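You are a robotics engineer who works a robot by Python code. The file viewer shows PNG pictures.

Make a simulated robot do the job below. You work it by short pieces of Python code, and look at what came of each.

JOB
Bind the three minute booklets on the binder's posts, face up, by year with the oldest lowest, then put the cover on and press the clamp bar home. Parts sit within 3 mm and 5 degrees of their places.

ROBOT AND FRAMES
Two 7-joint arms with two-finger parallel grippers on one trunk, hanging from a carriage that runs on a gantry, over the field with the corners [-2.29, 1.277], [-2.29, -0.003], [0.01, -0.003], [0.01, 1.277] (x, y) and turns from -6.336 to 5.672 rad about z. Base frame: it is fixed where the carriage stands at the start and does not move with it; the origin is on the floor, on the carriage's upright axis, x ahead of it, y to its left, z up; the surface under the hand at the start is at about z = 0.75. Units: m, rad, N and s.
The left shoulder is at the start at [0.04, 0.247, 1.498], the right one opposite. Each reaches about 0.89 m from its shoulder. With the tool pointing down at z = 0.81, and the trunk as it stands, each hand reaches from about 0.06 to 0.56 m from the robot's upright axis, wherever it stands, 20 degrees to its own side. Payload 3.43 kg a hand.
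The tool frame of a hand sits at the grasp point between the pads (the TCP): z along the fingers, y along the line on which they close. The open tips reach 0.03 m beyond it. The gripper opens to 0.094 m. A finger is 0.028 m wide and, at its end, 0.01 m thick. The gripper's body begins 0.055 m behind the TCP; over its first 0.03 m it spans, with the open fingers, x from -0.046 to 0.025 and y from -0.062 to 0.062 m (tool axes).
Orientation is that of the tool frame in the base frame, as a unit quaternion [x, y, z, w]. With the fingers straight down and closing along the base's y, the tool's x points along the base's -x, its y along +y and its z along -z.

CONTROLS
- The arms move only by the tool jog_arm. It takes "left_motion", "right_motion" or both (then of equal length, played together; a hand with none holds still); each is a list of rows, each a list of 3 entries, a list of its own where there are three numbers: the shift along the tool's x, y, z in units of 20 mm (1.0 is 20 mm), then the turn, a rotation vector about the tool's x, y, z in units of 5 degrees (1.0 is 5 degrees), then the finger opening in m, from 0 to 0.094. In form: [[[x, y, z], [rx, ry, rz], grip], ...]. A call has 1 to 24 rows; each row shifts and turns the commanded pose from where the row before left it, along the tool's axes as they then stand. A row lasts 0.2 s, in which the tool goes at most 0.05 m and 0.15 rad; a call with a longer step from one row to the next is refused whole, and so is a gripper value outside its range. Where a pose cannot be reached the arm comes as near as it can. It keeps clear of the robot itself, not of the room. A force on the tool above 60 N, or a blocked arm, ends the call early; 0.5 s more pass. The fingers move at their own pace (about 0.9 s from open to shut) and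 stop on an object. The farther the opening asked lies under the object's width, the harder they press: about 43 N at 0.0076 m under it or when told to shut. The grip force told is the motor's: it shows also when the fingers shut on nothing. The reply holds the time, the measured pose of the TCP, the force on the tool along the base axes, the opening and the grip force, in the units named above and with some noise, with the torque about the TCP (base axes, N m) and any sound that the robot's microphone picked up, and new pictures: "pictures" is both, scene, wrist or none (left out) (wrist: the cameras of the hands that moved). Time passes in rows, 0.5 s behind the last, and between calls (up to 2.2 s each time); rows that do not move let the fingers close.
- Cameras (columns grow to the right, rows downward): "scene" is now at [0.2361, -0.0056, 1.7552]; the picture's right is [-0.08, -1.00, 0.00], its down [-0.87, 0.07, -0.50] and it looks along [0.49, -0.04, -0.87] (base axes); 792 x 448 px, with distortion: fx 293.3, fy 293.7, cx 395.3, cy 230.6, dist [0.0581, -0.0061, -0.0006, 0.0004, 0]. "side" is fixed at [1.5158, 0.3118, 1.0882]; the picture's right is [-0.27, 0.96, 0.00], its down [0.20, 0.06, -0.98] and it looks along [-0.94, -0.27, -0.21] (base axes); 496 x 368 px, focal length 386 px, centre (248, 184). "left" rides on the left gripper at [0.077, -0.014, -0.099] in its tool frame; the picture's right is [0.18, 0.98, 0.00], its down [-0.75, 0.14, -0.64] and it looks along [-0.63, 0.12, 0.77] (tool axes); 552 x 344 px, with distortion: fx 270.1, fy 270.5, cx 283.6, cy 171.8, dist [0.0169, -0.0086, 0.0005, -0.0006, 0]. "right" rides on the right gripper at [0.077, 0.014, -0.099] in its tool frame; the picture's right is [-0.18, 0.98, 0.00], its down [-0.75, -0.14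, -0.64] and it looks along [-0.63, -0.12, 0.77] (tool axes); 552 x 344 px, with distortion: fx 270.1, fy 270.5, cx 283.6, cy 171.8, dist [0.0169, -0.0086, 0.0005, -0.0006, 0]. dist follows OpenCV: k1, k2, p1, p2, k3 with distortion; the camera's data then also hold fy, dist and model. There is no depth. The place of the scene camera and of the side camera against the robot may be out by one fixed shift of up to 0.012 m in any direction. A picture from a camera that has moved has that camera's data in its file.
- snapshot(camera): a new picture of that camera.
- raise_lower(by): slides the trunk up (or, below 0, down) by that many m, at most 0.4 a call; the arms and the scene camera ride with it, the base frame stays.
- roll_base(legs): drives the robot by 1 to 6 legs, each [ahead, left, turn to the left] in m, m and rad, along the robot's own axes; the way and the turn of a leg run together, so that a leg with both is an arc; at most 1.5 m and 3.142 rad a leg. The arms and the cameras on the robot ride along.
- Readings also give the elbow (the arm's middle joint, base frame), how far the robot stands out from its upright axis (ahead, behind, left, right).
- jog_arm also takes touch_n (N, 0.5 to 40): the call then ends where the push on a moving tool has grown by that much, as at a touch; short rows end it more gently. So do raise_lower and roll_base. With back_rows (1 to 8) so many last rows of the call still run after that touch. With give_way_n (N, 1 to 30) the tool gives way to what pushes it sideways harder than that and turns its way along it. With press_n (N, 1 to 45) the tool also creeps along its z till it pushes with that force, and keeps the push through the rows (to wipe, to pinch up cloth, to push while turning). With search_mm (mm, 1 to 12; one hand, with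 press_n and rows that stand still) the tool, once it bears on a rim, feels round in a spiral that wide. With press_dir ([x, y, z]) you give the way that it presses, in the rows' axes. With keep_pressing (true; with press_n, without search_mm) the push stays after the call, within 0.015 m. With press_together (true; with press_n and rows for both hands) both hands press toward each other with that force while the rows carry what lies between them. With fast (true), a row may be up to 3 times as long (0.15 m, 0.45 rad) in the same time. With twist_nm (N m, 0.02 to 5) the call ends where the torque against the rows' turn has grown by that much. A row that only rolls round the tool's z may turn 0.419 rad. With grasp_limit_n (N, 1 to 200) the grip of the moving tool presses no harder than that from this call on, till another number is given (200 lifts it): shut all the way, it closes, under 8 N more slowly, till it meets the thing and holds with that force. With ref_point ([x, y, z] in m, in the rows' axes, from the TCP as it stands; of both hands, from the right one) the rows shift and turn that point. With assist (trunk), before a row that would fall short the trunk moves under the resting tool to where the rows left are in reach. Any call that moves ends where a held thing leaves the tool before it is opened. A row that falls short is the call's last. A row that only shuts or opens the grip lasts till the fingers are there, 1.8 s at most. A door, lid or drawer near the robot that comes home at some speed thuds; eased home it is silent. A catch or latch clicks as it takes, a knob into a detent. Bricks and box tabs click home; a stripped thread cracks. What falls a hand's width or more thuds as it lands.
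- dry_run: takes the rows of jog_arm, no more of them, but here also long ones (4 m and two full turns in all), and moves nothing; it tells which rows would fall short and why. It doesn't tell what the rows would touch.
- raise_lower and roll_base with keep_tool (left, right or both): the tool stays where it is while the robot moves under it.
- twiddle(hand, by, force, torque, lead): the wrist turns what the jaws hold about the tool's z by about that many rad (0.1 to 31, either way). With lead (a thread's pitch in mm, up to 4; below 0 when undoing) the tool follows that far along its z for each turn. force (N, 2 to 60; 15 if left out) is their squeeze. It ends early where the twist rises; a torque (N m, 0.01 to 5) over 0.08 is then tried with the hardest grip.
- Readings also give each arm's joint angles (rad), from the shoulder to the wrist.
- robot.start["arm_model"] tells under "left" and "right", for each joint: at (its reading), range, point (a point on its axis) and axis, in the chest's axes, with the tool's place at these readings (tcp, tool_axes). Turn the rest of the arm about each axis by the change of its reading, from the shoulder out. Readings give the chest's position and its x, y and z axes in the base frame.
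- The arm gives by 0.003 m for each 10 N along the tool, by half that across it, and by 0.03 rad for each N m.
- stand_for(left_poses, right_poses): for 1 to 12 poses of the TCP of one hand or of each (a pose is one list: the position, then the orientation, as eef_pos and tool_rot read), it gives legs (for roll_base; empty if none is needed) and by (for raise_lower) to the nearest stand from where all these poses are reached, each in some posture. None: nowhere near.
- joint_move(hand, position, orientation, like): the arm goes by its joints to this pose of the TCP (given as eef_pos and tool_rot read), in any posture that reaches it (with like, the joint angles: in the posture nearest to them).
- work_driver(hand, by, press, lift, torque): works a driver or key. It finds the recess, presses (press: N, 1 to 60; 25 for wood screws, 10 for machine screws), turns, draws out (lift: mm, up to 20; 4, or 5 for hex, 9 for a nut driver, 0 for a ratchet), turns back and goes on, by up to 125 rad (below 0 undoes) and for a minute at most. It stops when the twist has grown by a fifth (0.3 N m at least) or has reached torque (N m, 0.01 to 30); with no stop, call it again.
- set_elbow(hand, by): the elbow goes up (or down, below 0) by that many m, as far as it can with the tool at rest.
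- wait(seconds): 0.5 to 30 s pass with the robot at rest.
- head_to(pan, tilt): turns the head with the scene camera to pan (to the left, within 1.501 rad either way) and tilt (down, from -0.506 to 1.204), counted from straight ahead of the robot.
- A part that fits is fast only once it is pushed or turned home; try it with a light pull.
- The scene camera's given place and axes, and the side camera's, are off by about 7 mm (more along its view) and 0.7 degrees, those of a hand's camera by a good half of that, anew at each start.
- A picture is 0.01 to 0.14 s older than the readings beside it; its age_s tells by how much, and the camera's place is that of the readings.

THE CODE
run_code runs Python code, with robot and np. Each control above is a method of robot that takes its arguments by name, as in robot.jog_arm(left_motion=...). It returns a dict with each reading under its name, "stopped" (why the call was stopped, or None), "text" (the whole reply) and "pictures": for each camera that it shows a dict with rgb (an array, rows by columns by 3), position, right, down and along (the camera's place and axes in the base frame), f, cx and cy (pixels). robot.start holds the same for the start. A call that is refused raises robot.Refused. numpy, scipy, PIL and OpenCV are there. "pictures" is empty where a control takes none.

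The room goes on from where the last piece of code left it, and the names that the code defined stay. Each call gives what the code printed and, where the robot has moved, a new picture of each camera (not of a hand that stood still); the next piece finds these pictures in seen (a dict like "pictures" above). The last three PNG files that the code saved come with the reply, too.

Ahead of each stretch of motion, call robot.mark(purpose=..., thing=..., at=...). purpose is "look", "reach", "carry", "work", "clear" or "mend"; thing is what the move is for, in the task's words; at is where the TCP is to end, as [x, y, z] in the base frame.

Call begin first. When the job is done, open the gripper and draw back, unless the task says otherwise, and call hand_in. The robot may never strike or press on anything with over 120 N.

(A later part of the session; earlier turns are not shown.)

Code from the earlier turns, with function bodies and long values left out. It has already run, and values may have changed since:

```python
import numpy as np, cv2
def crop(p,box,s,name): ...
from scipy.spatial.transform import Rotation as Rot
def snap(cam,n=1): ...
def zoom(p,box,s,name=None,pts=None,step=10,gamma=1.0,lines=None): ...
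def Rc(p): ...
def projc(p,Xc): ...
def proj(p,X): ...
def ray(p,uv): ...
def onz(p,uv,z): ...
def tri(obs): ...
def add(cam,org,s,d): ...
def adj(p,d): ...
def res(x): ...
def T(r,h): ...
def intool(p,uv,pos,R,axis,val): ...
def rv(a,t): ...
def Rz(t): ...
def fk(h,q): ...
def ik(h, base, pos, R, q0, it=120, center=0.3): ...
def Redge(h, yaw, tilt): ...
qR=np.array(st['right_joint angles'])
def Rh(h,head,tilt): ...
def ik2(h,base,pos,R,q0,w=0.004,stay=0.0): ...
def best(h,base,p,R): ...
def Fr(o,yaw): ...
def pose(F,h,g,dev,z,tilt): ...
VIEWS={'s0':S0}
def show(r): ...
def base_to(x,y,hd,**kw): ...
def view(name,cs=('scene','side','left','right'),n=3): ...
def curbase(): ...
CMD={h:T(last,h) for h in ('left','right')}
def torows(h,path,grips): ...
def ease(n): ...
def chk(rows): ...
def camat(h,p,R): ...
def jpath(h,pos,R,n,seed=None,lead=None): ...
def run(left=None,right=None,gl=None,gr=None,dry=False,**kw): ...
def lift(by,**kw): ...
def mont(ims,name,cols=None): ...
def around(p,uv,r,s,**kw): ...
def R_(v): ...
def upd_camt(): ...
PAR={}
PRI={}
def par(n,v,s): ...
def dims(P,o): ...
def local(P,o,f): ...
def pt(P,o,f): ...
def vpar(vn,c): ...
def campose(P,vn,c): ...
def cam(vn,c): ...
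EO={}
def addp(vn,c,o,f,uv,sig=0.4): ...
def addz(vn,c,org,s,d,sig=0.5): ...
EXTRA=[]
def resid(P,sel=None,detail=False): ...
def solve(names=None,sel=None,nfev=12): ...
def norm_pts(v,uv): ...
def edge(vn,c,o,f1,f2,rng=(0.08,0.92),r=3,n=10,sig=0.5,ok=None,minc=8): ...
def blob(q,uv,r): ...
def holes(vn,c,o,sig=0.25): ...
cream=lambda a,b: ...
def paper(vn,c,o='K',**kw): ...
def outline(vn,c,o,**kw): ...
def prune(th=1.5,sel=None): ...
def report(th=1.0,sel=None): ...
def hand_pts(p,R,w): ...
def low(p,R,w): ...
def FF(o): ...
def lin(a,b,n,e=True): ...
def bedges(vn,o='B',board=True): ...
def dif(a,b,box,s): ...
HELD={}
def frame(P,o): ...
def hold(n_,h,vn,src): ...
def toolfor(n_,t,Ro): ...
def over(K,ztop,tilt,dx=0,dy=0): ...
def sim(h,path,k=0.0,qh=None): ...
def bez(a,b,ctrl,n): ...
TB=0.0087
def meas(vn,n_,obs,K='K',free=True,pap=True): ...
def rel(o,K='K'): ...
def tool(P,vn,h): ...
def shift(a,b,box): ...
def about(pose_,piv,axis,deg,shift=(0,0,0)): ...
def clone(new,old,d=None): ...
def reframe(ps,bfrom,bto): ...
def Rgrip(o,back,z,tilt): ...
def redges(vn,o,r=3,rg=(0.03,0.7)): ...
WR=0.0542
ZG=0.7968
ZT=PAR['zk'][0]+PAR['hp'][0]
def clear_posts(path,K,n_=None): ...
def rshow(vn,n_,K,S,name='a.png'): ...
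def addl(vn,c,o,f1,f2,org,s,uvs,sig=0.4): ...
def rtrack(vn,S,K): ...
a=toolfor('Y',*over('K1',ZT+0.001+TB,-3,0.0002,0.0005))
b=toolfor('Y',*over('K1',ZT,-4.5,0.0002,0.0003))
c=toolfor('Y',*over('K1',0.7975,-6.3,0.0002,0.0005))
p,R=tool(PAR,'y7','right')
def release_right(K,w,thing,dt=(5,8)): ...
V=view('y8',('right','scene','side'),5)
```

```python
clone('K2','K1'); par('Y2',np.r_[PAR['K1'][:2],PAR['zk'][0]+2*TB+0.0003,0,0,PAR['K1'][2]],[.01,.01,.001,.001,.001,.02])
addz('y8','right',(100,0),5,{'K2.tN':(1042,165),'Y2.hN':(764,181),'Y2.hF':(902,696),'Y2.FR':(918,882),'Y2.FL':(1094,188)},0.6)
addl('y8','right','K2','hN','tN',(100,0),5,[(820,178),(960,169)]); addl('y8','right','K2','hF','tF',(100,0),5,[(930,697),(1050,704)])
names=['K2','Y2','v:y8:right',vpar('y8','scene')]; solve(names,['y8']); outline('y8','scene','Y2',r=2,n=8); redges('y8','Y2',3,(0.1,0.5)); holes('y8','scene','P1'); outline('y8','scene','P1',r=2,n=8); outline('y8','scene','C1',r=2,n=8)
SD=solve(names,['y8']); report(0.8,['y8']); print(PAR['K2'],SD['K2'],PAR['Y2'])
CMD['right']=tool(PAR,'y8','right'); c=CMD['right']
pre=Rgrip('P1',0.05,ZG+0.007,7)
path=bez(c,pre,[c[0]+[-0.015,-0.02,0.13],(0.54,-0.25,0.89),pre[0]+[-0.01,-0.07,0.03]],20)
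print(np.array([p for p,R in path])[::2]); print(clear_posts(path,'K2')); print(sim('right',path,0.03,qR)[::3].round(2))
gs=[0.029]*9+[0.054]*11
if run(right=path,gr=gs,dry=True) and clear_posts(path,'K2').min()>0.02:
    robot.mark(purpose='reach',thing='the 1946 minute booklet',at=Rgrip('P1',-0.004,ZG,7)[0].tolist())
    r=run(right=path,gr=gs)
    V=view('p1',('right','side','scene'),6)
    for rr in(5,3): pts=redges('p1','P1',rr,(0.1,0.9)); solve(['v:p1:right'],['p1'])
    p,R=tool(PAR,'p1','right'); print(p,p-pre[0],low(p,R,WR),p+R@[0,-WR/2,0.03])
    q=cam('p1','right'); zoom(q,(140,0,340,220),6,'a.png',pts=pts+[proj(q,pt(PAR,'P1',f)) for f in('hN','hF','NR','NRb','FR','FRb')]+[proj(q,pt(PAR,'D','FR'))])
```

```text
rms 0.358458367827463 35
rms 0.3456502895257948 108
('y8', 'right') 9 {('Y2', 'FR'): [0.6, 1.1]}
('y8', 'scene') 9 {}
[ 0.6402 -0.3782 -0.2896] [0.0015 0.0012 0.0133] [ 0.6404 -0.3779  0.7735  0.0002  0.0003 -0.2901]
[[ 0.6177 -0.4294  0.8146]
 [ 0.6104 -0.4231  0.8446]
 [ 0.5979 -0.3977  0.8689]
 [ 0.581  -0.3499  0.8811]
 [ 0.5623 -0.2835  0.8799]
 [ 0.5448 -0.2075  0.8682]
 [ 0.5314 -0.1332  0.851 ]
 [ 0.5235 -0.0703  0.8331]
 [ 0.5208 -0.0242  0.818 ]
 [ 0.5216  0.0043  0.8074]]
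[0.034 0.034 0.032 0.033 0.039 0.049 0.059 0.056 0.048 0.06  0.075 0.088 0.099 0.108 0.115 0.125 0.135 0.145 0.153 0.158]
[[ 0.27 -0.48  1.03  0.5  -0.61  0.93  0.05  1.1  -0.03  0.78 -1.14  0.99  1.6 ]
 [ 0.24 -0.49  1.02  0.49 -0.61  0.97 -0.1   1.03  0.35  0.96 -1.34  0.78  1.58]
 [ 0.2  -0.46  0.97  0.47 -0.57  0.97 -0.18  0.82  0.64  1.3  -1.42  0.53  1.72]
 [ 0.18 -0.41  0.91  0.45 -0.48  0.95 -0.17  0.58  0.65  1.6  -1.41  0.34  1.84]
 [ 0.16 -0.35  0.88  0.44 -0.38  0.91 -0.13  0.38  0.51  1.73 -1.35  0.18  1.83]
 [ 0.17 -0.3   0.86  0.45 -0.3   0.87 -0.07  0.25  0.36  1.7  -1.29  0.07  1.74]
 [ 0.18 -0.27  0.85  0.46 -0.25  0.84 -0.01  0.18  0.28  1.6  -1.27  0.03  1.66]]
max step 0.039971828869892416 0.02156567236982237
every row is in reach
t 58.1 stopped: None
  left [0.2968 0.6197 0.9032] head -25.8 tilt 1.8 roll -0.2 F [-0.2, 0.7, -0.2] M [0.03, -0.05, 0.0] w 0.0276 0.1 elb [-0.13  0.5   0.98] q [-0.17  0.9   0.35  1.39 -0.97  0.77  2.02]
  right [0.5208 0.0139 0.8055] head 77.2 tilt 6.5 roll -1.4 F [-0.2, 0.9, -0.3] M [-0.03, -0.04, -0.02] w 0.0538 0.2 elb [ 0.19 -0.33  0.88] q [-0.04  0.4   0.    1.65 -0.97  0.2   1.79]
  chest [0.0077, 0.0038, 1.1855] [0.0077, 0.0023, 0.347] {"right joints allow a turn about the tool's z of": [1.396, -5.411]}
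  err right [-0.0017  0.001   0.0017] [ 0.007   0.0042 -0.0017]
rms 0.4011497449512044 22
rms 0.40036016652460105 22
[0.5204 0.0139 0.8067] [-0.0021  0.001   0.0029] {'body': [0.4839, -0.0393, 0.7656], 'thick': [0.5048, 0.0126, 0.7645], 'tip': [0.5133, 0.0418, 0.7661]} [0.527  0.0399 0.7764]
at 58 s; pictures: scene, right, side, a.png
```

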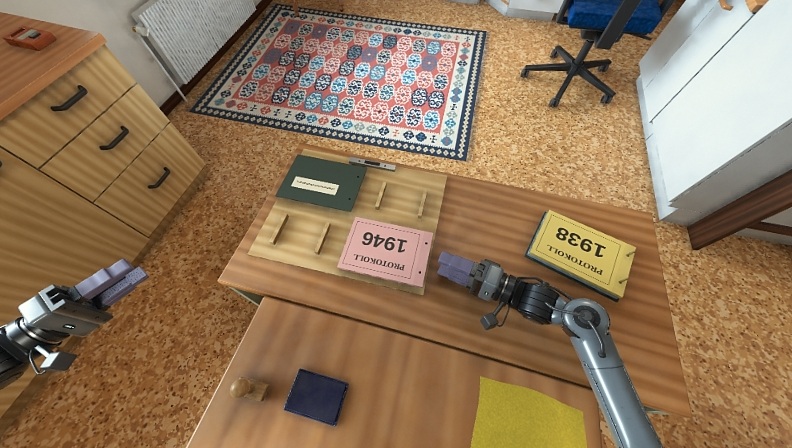

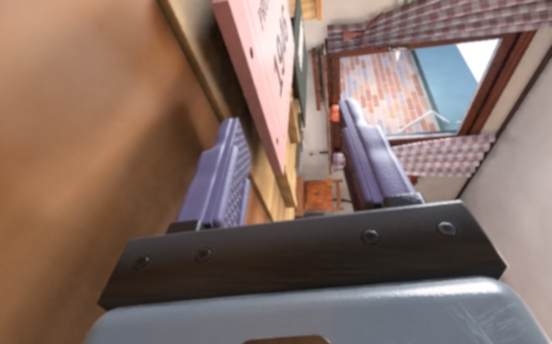

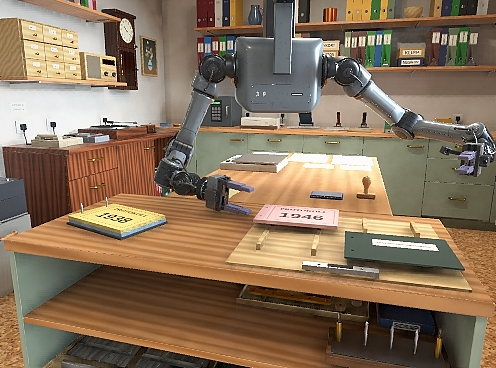

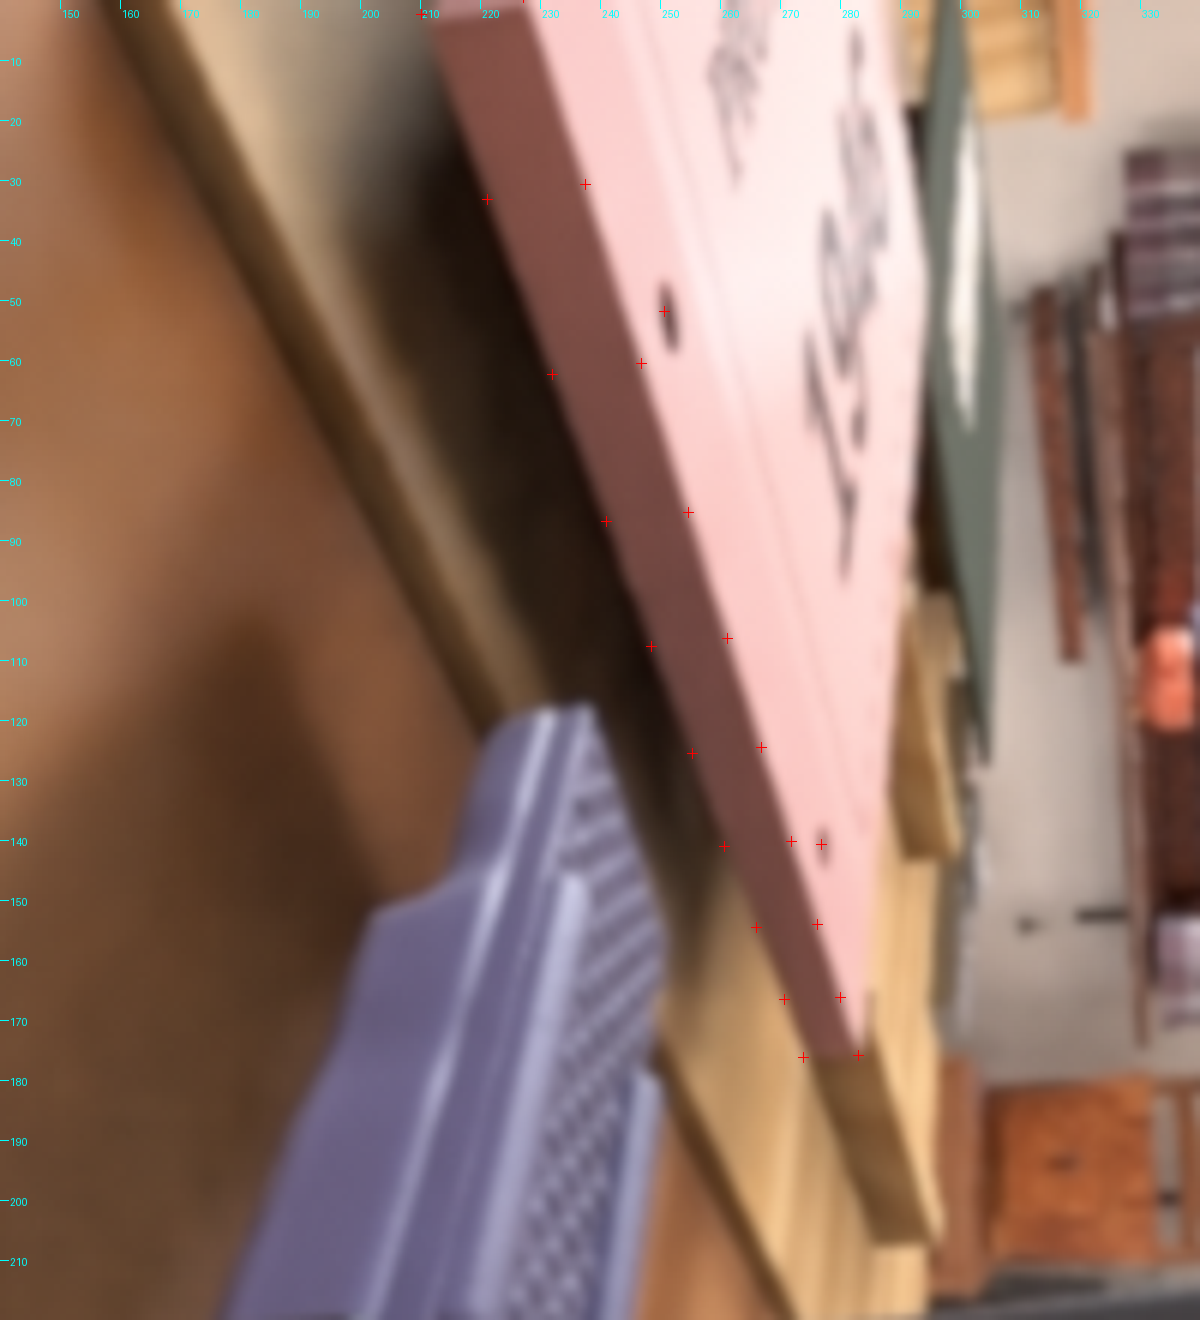

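```python
addz('p1','right',(140,0),6,{'P1.hN':(669,318),'P1.hF':(824,847),'P1.FR':(860,1057)},0.5); solve(['v:p1:right'],['p1'])
CMD['right']=tool(PAR,'p1','right'); R=CMD['right'][1]
g=Rgrip('P1',-0.0042,ZG+0.001,7); m=Rgrip('P1',0.031,ZG+0.001,7)
r=run(right=lin(CMD['right'],(m[0],R),2))
V=view('p2',('right',),5)
for rr in(5,3): pts=redges('p2','P1',rr,(0.1,0.9)); solve(['v:p2:right'],['p2'])
p,R=tool(PAR,'p2','right'); print(p-m[0],low(p,R,0.0538)); report(0.8,['p2'])
if abs(p[2]-m[0][2])<0.0022:
    CMD['right']=(p,R)
    r=run(right=lin((p,R),(g[0],R),5),touch_n=4)
    V=view('p3',('right',),4)
    if r['stopped'] is None:
        r=run(right=[CMD['right']],gr=0.0)
        V=view('p4',('right','scene','side'),4)
    mont([zoom(VIEWS['p3']['right'],(140,0,400,240),3),zoom(V['right'],(140,0,400,240),3)],'a.png')
    zoom(snap('side'),(150,170,370,280),6,'b.png')
```

```text
rms 0.4446271977990442 28
t 59.0 stopped: None
  left [0.2968 0.6196 0.9031] head -25.8 tilt 1.8 roll -0.2 F [-0.7, -0.5, 0.2] M [-0.04, -0.01, 0.01] w 0.0276 0.0 elb [-0.13  0.5   0.98] q [-0.17  0.9   0.35  1.39 -0.97  0.77  2.02]
  right [0.5283 0.0318 0.7965] head 77.3 tilt 6.6 roll -1.6 F [0.2, -0.3, 0.2] M [-0.03, 0.01, 0.01] w 0.0538 0.0 elb [ 0.2  -0.32  0.87] q [ 0.    0.38 -0.04  1.58 -0.96  0.2   1.76]
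  chest [0.0076, 0.0037, 1.1855] [0.0077, 0.0023, 0.347] {"right joints allow a turn about the tool's z of": [1.396, -5.411]}
  err right [ 0.0016  0.0003 -0.0013] [-0.0023 -0.0033  0.0014]
rms 1.8783055068044519 22
rms 0.4651014517211726 21
[ 0.0023  0.0001 -0.0012] {'body': [0.4926, -0.0218, 0.7555], 'thick': [0.5135, 0.0301, 0.7545], 'tip': [0.522, 0.0593, 0.7561]}
('p2', 'right') 2 {}
t 60.9 stopped: None
  left [0.2969 0.6198 0.9032] head -25.8 tilt 1.8 roll -0.2 F [-1.0, -0.6, 0.1] M [0.0, 0.03, 0.01] w 0.0276 0.0 elb [-0.13  0.5   0.98] q [-0.17  0.9   0.35  1.39 -0.97  0.77  2.02]
  right [0.5368 0.0655 0.798 ] head 77.3 tilt 6.6 roll -1.6 F [-0.5, 0.6, 0.1] M [0.0, 0.01, 0.0] w 0.0538 0.0 elb [ 0.21 -0.3   0.87] q [ 0.06  0.33 -0.09  1.54 -0.93  0.15  1.75]
  chest [0.0077, 0.0039, 1.1855] [0.0077, 0.0023, 0.347] {"right joints allow a turn about the tool's z of": [1.396, -5.411]}
  err right [ 0.0024 -0.0003  0.0002] [-0.0004 -0.0015  0.0018]
t 61.9 stopped: None
  left [0.2968 0.6198 0.9033] head -25.8 tilt 1.8 roll -0.2 F [-0.4, 0.2, 0.3] M [0.03, -0.03, -0.01] w 0.0276 0.1 elb [-0.14  0.5   0.98] q [-0.17  0.9   0.35  1.39 -0.97  0.77  2.02]
  right [0.5352 0.065  0.7979] head 77.3 tilt 6.6 roll -1.6 F [-0.6, -0.7, -0.2] M [0.0, -0.06, -0.01] w 0.0087 42.8 elb [ 0.21 -0.3   0.87] q [ 0.06  0.33 -0.09  1.54 -0.93  0.15  1.75]
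  chest [0.0077, 0.0039, 1.1855] [0.0077, 0.0023, 0.347] {'left_mean force': [0.23, 0.1, -0.1], 'right_mean force': [-0.08, -0.1, -0.4], "right joints allow a turn about the tool's z of": [1.396, -5.411]}
  err right [ 0.0008 -0.0008  0.0001] [-0.0004 -0.0015  0.0018]
at 62 s; pictures: scene, right, side, a.png, b.png
```

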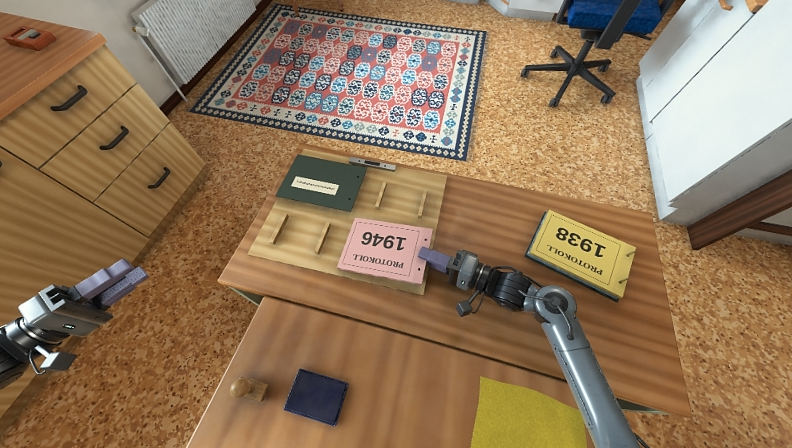

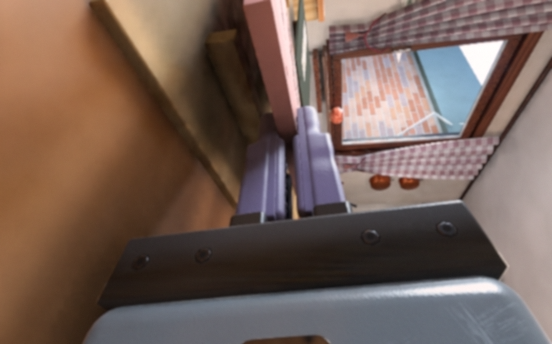

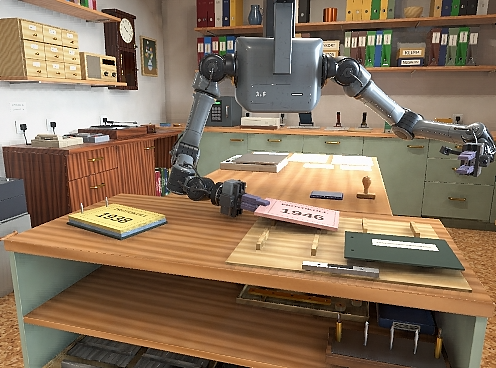

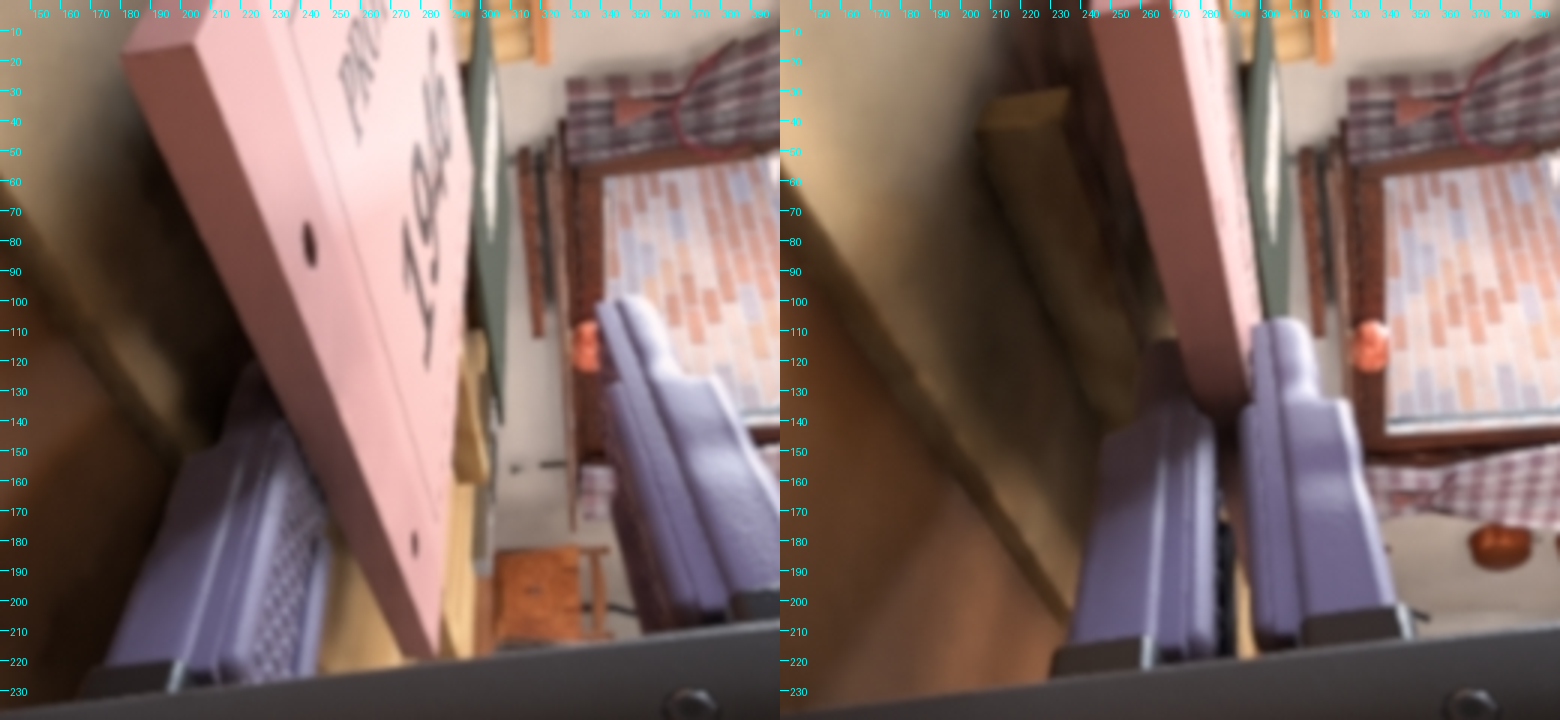

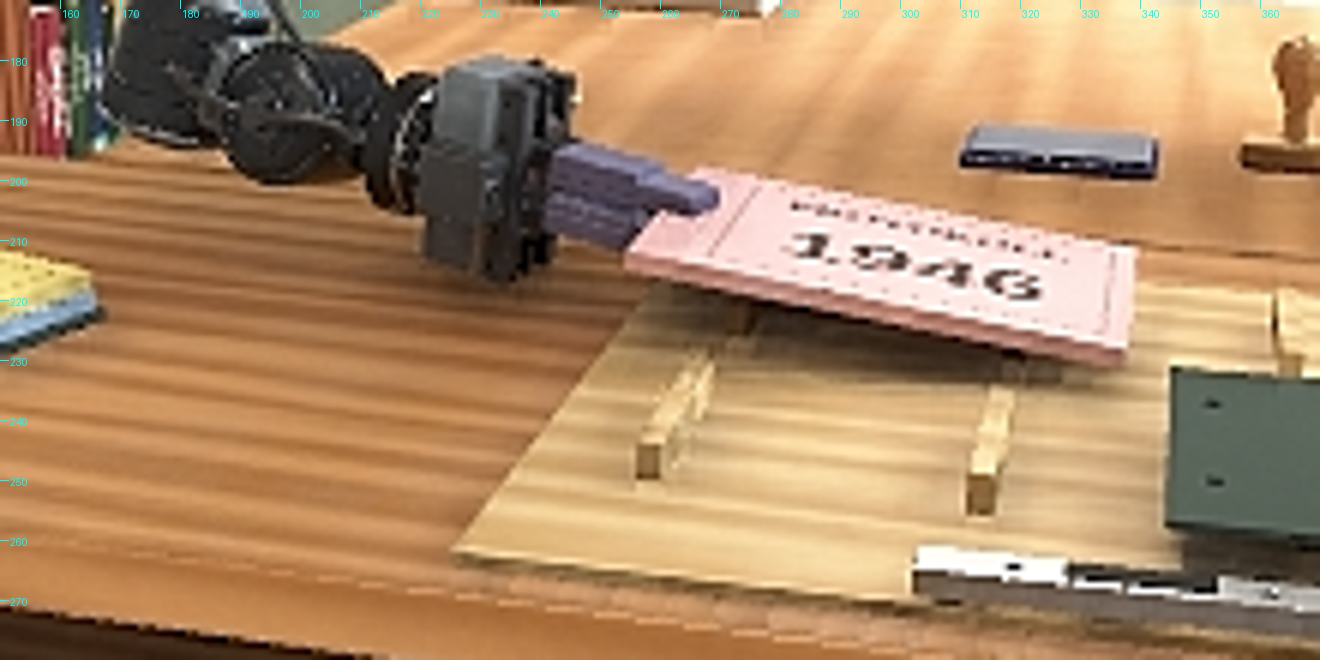

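```python
addz('p3','right',(140,0),3,{'P1.hN':(309.5,245),'P1.hF':(414.5,544),'P1.NR':(194,41),'P1.NRb':(122,52)},0.6); solve(['v:p3:right'],['p3']); report(0.5,['p3'])
hold('P','right','p3','P1'); par('P@',PAR['P@']+PAR['Y@']-PRI['Y@'][0],[0.0006]*3+[0.005]*3)
holes('p4','scene','P@p4'); redges('p4','P@p4',3,(0.03,0.25)); outline('p4','scene','P@p4',r=2,n=8); SD=solve(['P@','v:p4:right','v:p4:scene'],['p4']); report(0.8,['p4']); print(PAR['P@'],PRI['P@'][0],SD['P@'])
CMD['right']=tool(PAR,'p4','right')
hov=toolfor('P',*over('K2',ZT+0.012+TB,-2.5)); print(hov[0])
c=CMD['right']; path=bez(c,hov,[c[0]+[0.0,-0.01,0.10],(0.58,-0.2,0.88),hov[0]+[-0.008,-0.025,0.10]],22)
cl=clear_posts(path,'K2'); print(cl)
if run(right=path,dry=True) and cl.min()>0.018:
    robot.mark(purpose='carry',thing='the 1946 minute booklet',at=(hov[0]-[0,0,0.024]).tolist())
    r=run(right=path)
    V=view('p5',('right','scene','side'),6); rshow('p5','P','K2','Y2')
```

```text
rms 0.6969704622056903 14
('p3', 'right') 4 {('P1', 'NRb'): [-1.0, 0.3]}
rms 0.27076115579278126 54
('p4', 'right') 2 {}
('p4', 'scene') 4 {}
[ 0.0005  0.0038  0.0214 -0.0009  0.0001  0.0013] [0.0005 0.0039 0.0218 0.0005 0.001  0.0006] [0.0006 0.0002 0.0006 0.0043 0.0031 0.0037]
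[ 0.6297 -0.397   0.8207]
[0.198 0.194 0.187 0.176 0.161 0.143 0.123 0.104 0.09  0.077 0.063 0.051 0.044 0.039 0.041 0.05  0.046 0.039 0.033 0.028 0.024 0.022]
max step 0.04114641576070527 0.01826646148219115
every row is in reach
t 66.9 stopped: None
  left [0.2968 0.6197 0.9032] head -25.8 tilt 1.8 roll -0.2 F [-0.2, 0.6, -0.4] M [-0.01, -0.01, 0.03] w 0.0276 0.0 elb [-0.14  0.5   0.98] q [-0.17  0.9   0.35  1.39 -0.97  0.77  2.02]
  right [ 0.63   -0.3977  0.8198] head 59.3 tilt 2.3 roll -0.6 F [-0.7, 0.3, -1.1] M [-0.24, 0.08, 0.01] w 0.0086 43.0 elb [ 0.27 -0.47  1.02] q [ 0.1   1.03 -0.11  0.77 -1.02  1.16  1.7 ]
  chest [0.0076, 0.0038, 1.1855] [0.0077, 0.0023, 0.347] {"right joints allow a turn about the tool's z of": [1.745, -6.283]}
  err right [ 0.0003 -0.0007 -0.0009] [ 0.0001 -0.0009 -0.0001]
at 67 s; pictures: scene, right, side, a.png
```

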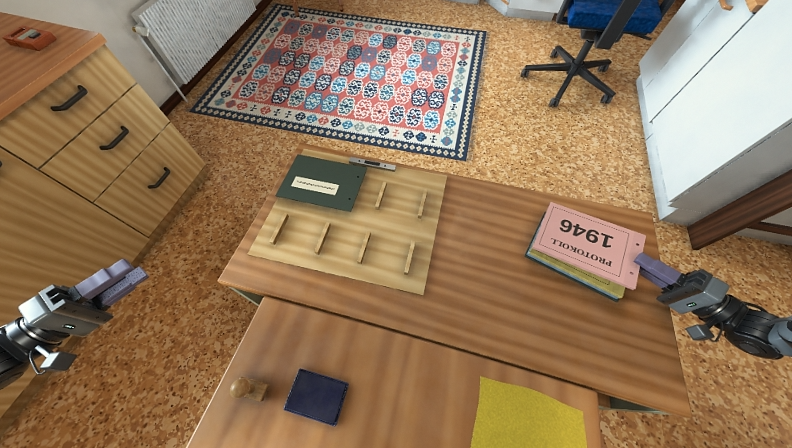

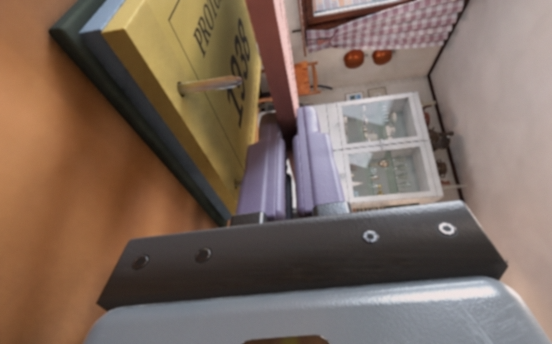

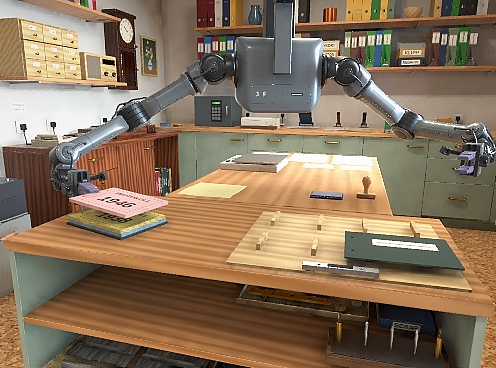

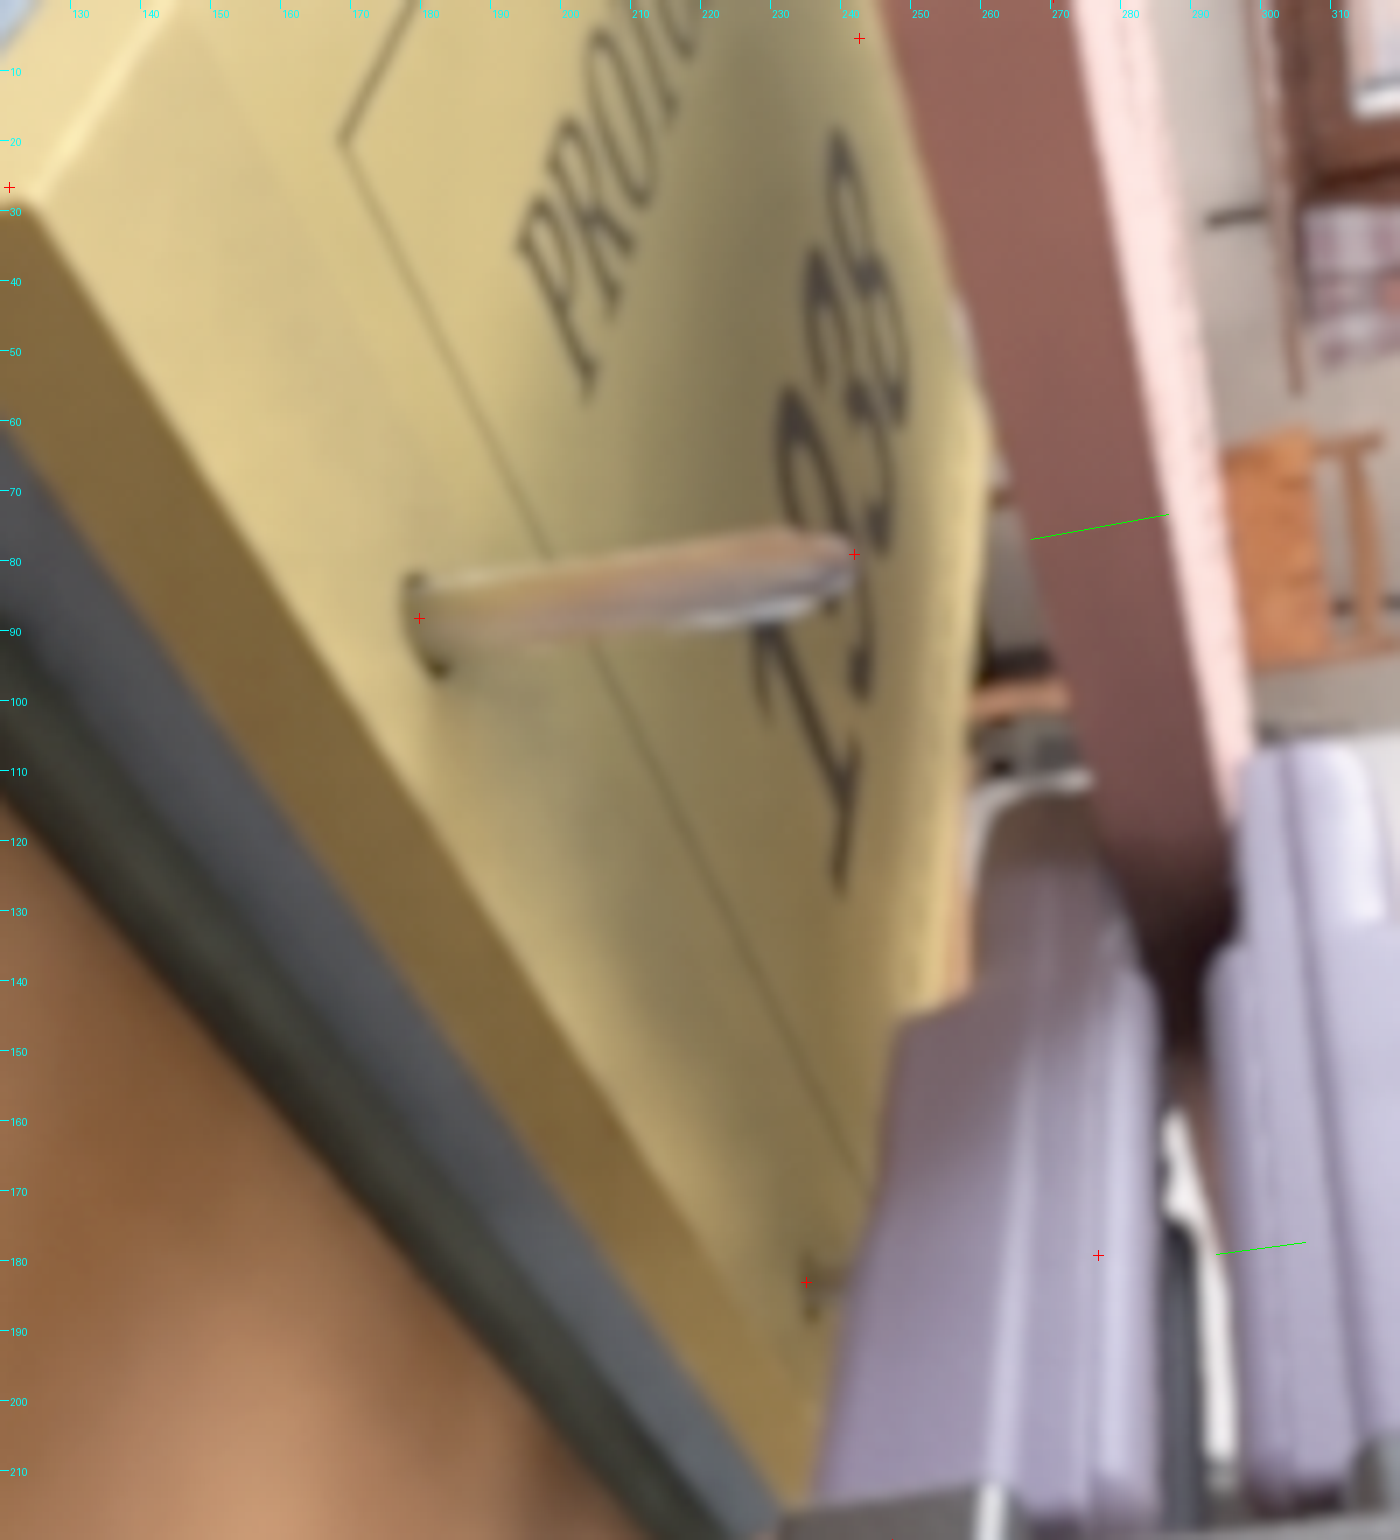

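```python
HELD['Pb']=HELD['P']; par('Pb@',PAR['P@']+[0.002,0,0.007,0,0,0],[0.01,0.0005,0.01,0.02,0.02,0.05])
q=cam('p5','scene')
mont([zoom(q,(520,190,670,305),6,pts=[proj(q,pt(PAR,'P@p5',f)) for f in('hN','hF','NR','FR','FL','NL')]),zoom(cam('y5','scene'),(520,190,670,305),6,pts=[proj(cam('y5','scene'),pt(PAR,'Y@y5',f)) for f in('hN','hF','NR','FR','FL','NL')])],'a.png')
mont([zoom(VIEWS[v]['right'],(225,0,335,200),5,gamma=0.6) for v in('y5','p4','p5')],'b.png')
zoom(V['side'],(40,170,190,250),10,'c.png',pts=[proj(cam('p5','side'),pt(PAR,'P@p5',f)) for f in('FR','FL','NL','FLb','NR')])
```

```text
at 67 s; pictures: a.png, b.png, c.png
```

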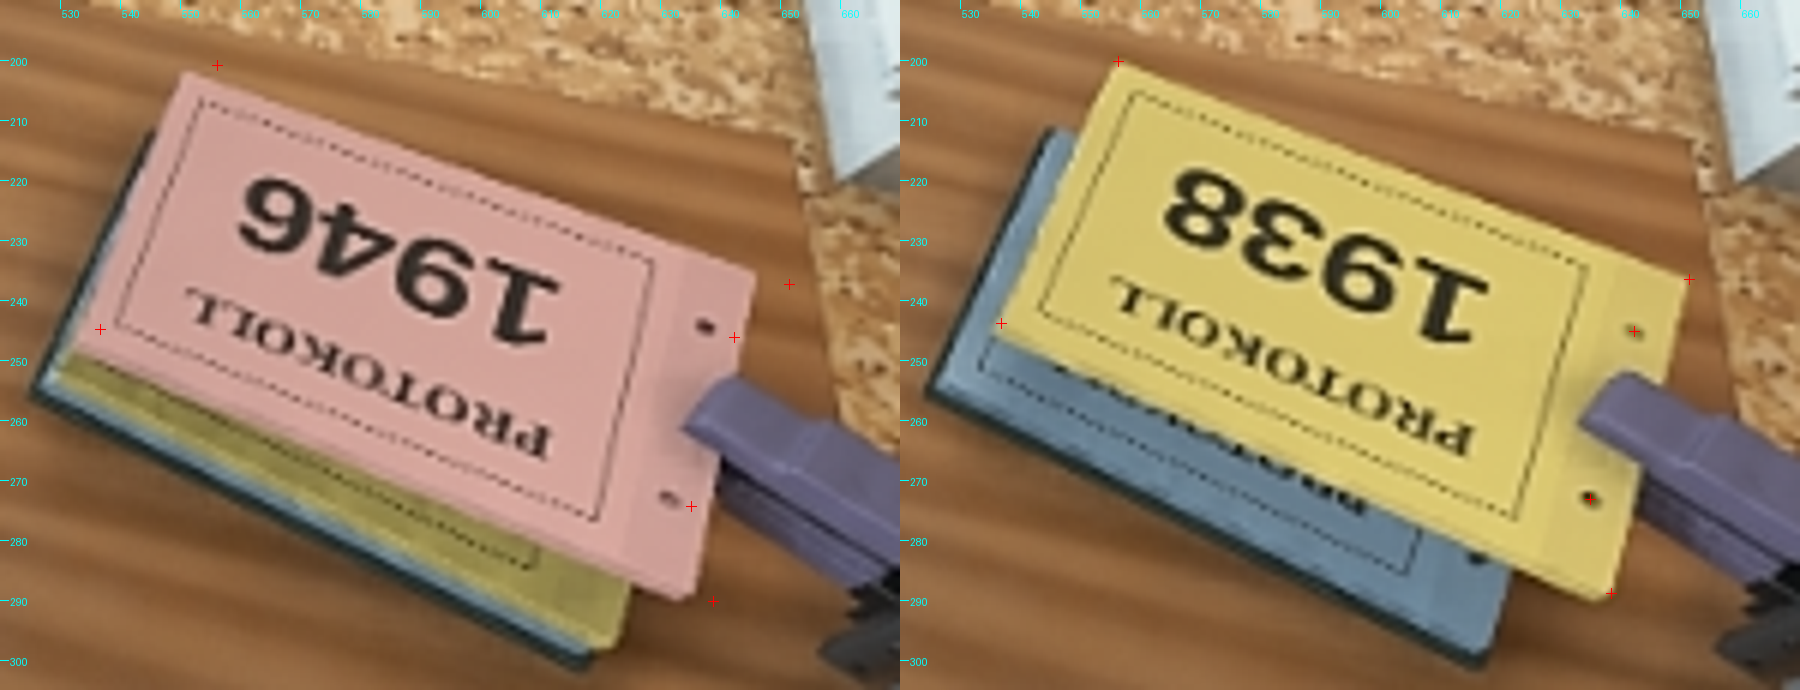

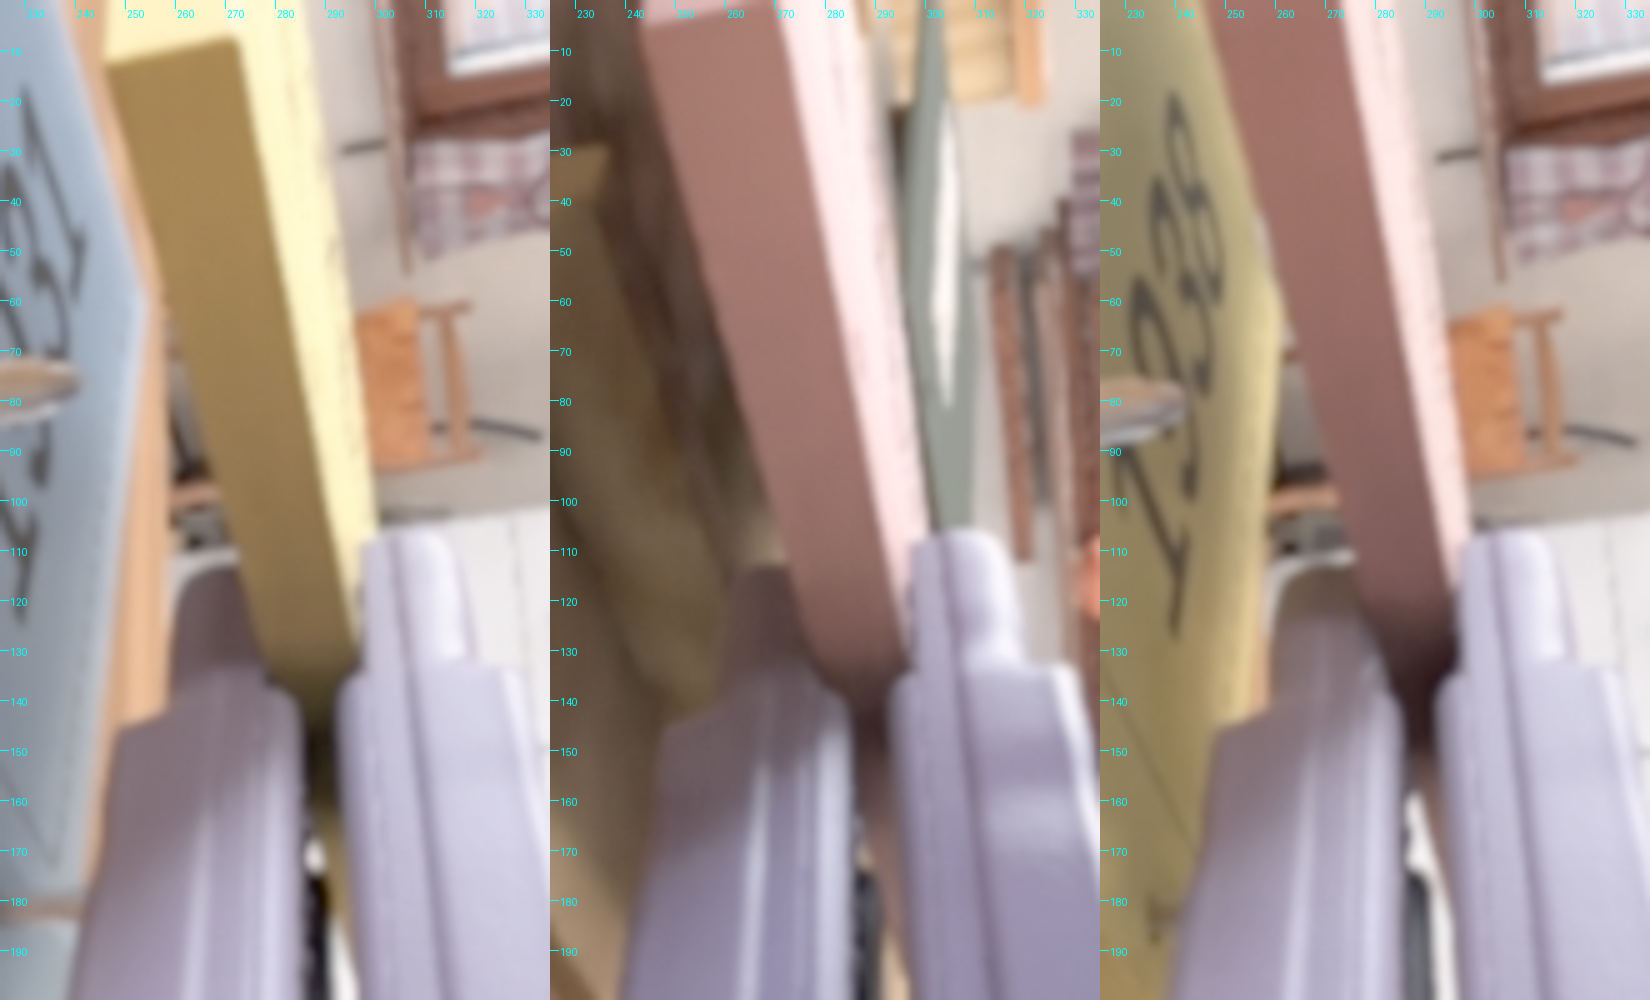

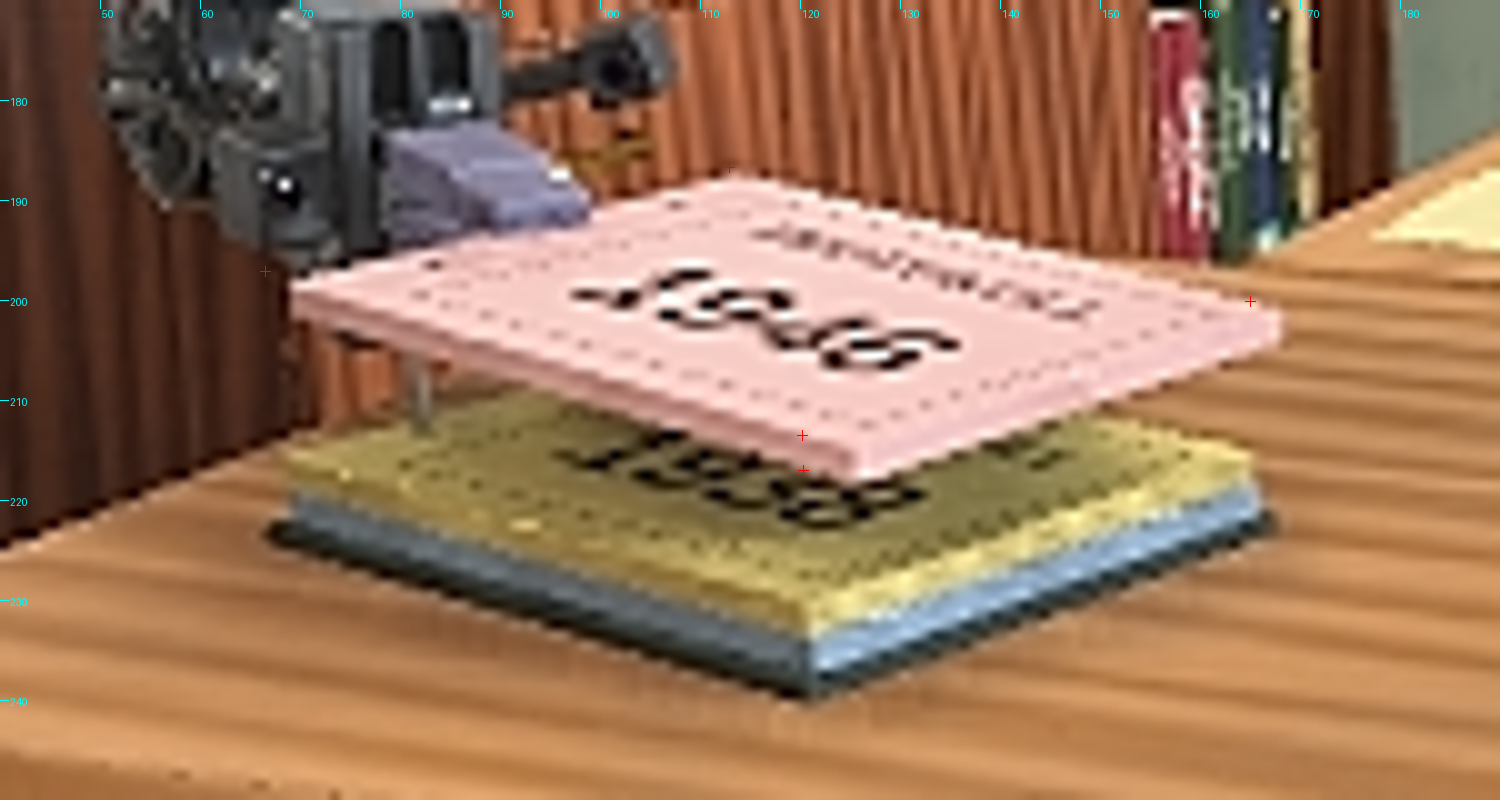

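```python
q2=snap('right',6); print('creep',shift(VIEWS['p5']['right'],q2,(240,0,300,110)),shift(VIEWS['p5']['scene'],snap('scene',6),(545,210,630,275)))
addz('p5','scene',(520,190),6,{'Pb@p5.hF':(705,326),'Pb@p5.hN':(669,498),'Pb@p5.FL':(183,69),'Pb@p5.FR':(756,272)},0.4)
addz('p5','side',(40,170),10,{'Pb@p5.FR':(289,281),'Pb@p5.FLb':(858,485),'Pb@p5.NL':(1282,311),'Pb@p5.hF':(434,264),'Pb@p5.hN':(677,204)},0.6)
addz('p5','right',(120,0),7,{'K2.tN':(858,561),'Y2.hN':(427,626),'Y2.hF':(809,1287),'Y2.NR':(32,203)},0.6)
addl('p5','right','K2','hN','tN',(120,0),7,[(560,600),(740,579)])
holes('p5','scene','C1'); outline('p5','scene','C1',r=2,n=8)
names=['Pb@','K2','Y2','v:p5:right','v:p5:scene','v:y8:right','v:y8:scene']
solve(names,['p5','y8']); holes('p5','scene','Pb@p5'); outline('p5','scene','Pb@p5',r=2,n=8); redges('p5','Pb@p5',3,(0.08,0.35)); edge('p5','right','Pb@p5','FR','FL',rng=(0.55,0.95),n=6,r=2.5); edge('p5','right','Pb@p5','NL','FL',rng=(0.5,0.95),n=6,r=2.5)
edge('p5','right','Y2','NR','FR',n=10,rng=(0.03,0.8)); edge('p5','right','Y2','FR','FL',n=10,rng=(0.3,0.9))
# the scene camera has not moved since y8
EXTRA.append((['p5'],lambda P:np.r_[campose(P,'p5','scene')[0]-campose(P,'y8','scene')[0],Rot.from_matrix(campose(P,'p5','scene')[1]@campose(P,'y8','scene')[1].T).as_rotvec()]/0.0004))
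SD=solve(names,['p5','y8']); report(0.8,['p5','y8']); print(PAR['Pb@'],SD['Pb@'],PAR['K2'],PAR['Y2']); rel('Pb@p5','K2')
```

```text
creep [-0.0021 -0.0043] [ 0.0007 -0.0009]
rms 0.37312339382949256 172
rms 0.5116623795793431 232
('p5', 'right') 11 {('Pb@p5', 'NRb', 'FRb'): [0.1, -0.4, 0.7, -0.3, -0.1, 1.7, 0.1, 0.8], ('Y2', 'NR', 'FR'): [-0.2, 0.0, 0.0, 0.0, 0.1, 0.1, 0.2, -1.7]}
('p5', 'scene') 10 {}
('p5', 'side') 5 {}
('y8', 'right') 9 {('Y2', 'FR'): [0.7, 1.1]}
('y8', 'scene') 9 {}
[ 0.0018  0.0039  0.0307 -0.0083  0.0008  0.0355] [0.0007 0.0001 0.0006 0.0019 0.0029 0.0036] [ 0.6403 -0.3783 -0.2896] [ 0.641  -0.3779  0.7735  0.0004  0.0004 -0.2896]
hole top - tip (mm) [array([ 0.7431,  7.43  , 19.4297]), array([ 0.6981, 10.1129, 19.3598])] [-3.0848 -0.0017  1.9214]
at 67 s; pictures: none, as the robot has not moved
```

```python
CMD['right']=tool(PAR,'p5','right')
r=run(right=lin(CMD['right'],toolfor('Pb',*over('K2',ZT+0.003+TB,-3,0.0,0.0)),2))
V=view('p6',('right','scene'),4)
HELD['Pc']=HELD['P']; par('Pc@',PAR['Pb@'],[0.001,0.0003,0.003,0.01,0.005,0.01])
sh=shift(VIEWS['p5']['right'],V['right'],(258,0,284,50)); print('in-hand shift',sh)
EXTRA.append((['p6'],lambda P:np.r_[campose(P,'p6','scene')[0]-campose(P,'p5','scene')[0],Rot.from_matrix(campose(P,'p6','scene')[1]@campose(P,'p5','scene')[1].T).as_rotvec()]/0.0003))
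names=['Pc@','v:p6:right',vpar('p6','scene')]; vpar('p6','right')
for rr in(5,2.5):
    holes('p6','scene','Pc@p6'); outline('p6','scene','Pc@p6',r=2,n=8); redges('p6','Pc@p6',2.5,(0.08,0.3))
    edge('p6','right','Y2','NR','FR',n=10,rng=(0.03,0.7),r=rr); edge('p6','right','Y2','NRb','NLb',n=8,rng=(0.01,0.08),r=rr,minc=3)
    solve(names,['p6'])
report(0.8,['p6']); o=rel('Pc@p6','K2'); print(PAR['Pc@']-PAR['Pb@']); rshow('p6','Pc','K2','Y2')
if max(np.hypot(*x[:2]) for x in o)<3.0:
    CMD['right']=tool(PAR,'p6','right')
    a=toolfor('Pc',*over('K2',ZT+0.001+TB,-3,0,0.0004)); b=toolfor('Pc',*over('K2',ZT,-4,0,0.0003)); c=toolfor('Pc',*over('K2',0.7985,-4.4,0,0.0004)); print(c[0],low(*c,0.009))
    r=run(right=[a]+lin(a,b,3,False)+[c],touch_n=3)
    V=view('p7',('right','scene','side'),5)
    zoom(V['right'],(120,0,340,220),5,'b.png',gamma=0.7)
    mont([zoom(V['side'],(40,170,190,250),6),zoom(V['scene'],(515,195,675,305),5)],'c.png')
```

```text
t 68.0 stopped: None
  left [0.2967 0.6199 0.9033] head -25.8 tilt 1.8 roll -0.2 F [-0.3, -0.5, -0.5] M [-0.01, -0.01, -0.01] w 0.0276 0.1 elb [-0.13  0.5   0.98] q [-0.17  0.9   0.35  1.39 -0.97  0.77  2.02]
  right [ 0.6259 -0.4068  0.8123] head 57.5 tilt 2.1 roll -0.4 F [-0.5, -0.4, -2.0] M [-0.25, 0.06, -0.02] w 0.0086 42.5 elb [ 0.27 -0.47  1.01] q [ 0.08  1.02 -0.08  0.74 -1.02  1.16  1.69]
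  chest [0.0076, 0.004, 1.1855] [0.0077, 0.0023, 0.347] {"right joints allow a turn about the tool's z of": [1.745, -6.283]}
  err right [ 0.0007 -0.0015  0.0002] [0.008  0.0014 0.0018]
in-hand shift [-0.8192 -4.2728]
rms 0.5935102731880556 67
rms 0.561324341250774 69
('p6', 'right') 4 {('Pc@p6', 'NRb', 'FRb'): [-0.2, 0.2, -0.3, 1.7, 1.0, 0.0, -0.2]}
('p6', 'scene') 4 {}
hole top - tip (mm) [array([ 0.8531,  0.0109, 12.2462]), array([ 0.852 ,  0.1165, 11.8274])] [-2.7861  0.2978  0.0829]
[-0.0001 -0.0001  0.0005 -0.002   0.001   0.0014]
[ 0.6249 -0.4053  0.7967] {'body': [0.5734, -0.441, 0.7528], 'thick': [0.6111, -0.3979, 0.7769], 'tip': [0.6291, -0.3735, 0.78]}
t 69.5 stopped: None
  left [0.2968 0.62   0.9034] head -25.8 tilt 1.8 roll -0.2 F [0.7, 0.2, -0.2] M [-0.01, 0.0, 0.03] w 0.0276 0.0 elb [-0.13  0.5   0.98] q [-0.17  0.9   0.35  1.39 -0.97  0.77  2.02]
  right [ 0.6258 -0.4056  0.7966] head 57.3 tilt 3.6 roll -1.3 F [0.7, -0.4, -1.3] M [-0.11, 0.08, 0.01] w 0.0086 42.6 elb [ 0.27 -0.46  1.01] q [ 0.11  1.02 -0.16  0.72 -0.97  1.17  1.7 ]
  chest [0.0076, 0.004, 1.1855] [0.0077, 0.0023, 0.347] {"right joints allow a turn about the tool's z of": [1.571, -6.283]}
  err right [ 0.0009 -0.0003 -0.0001] [-0.0007 -0.0023  0.0015]
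at 69 s; pictures: scene, right, side, a.png, b.png, c.png
```

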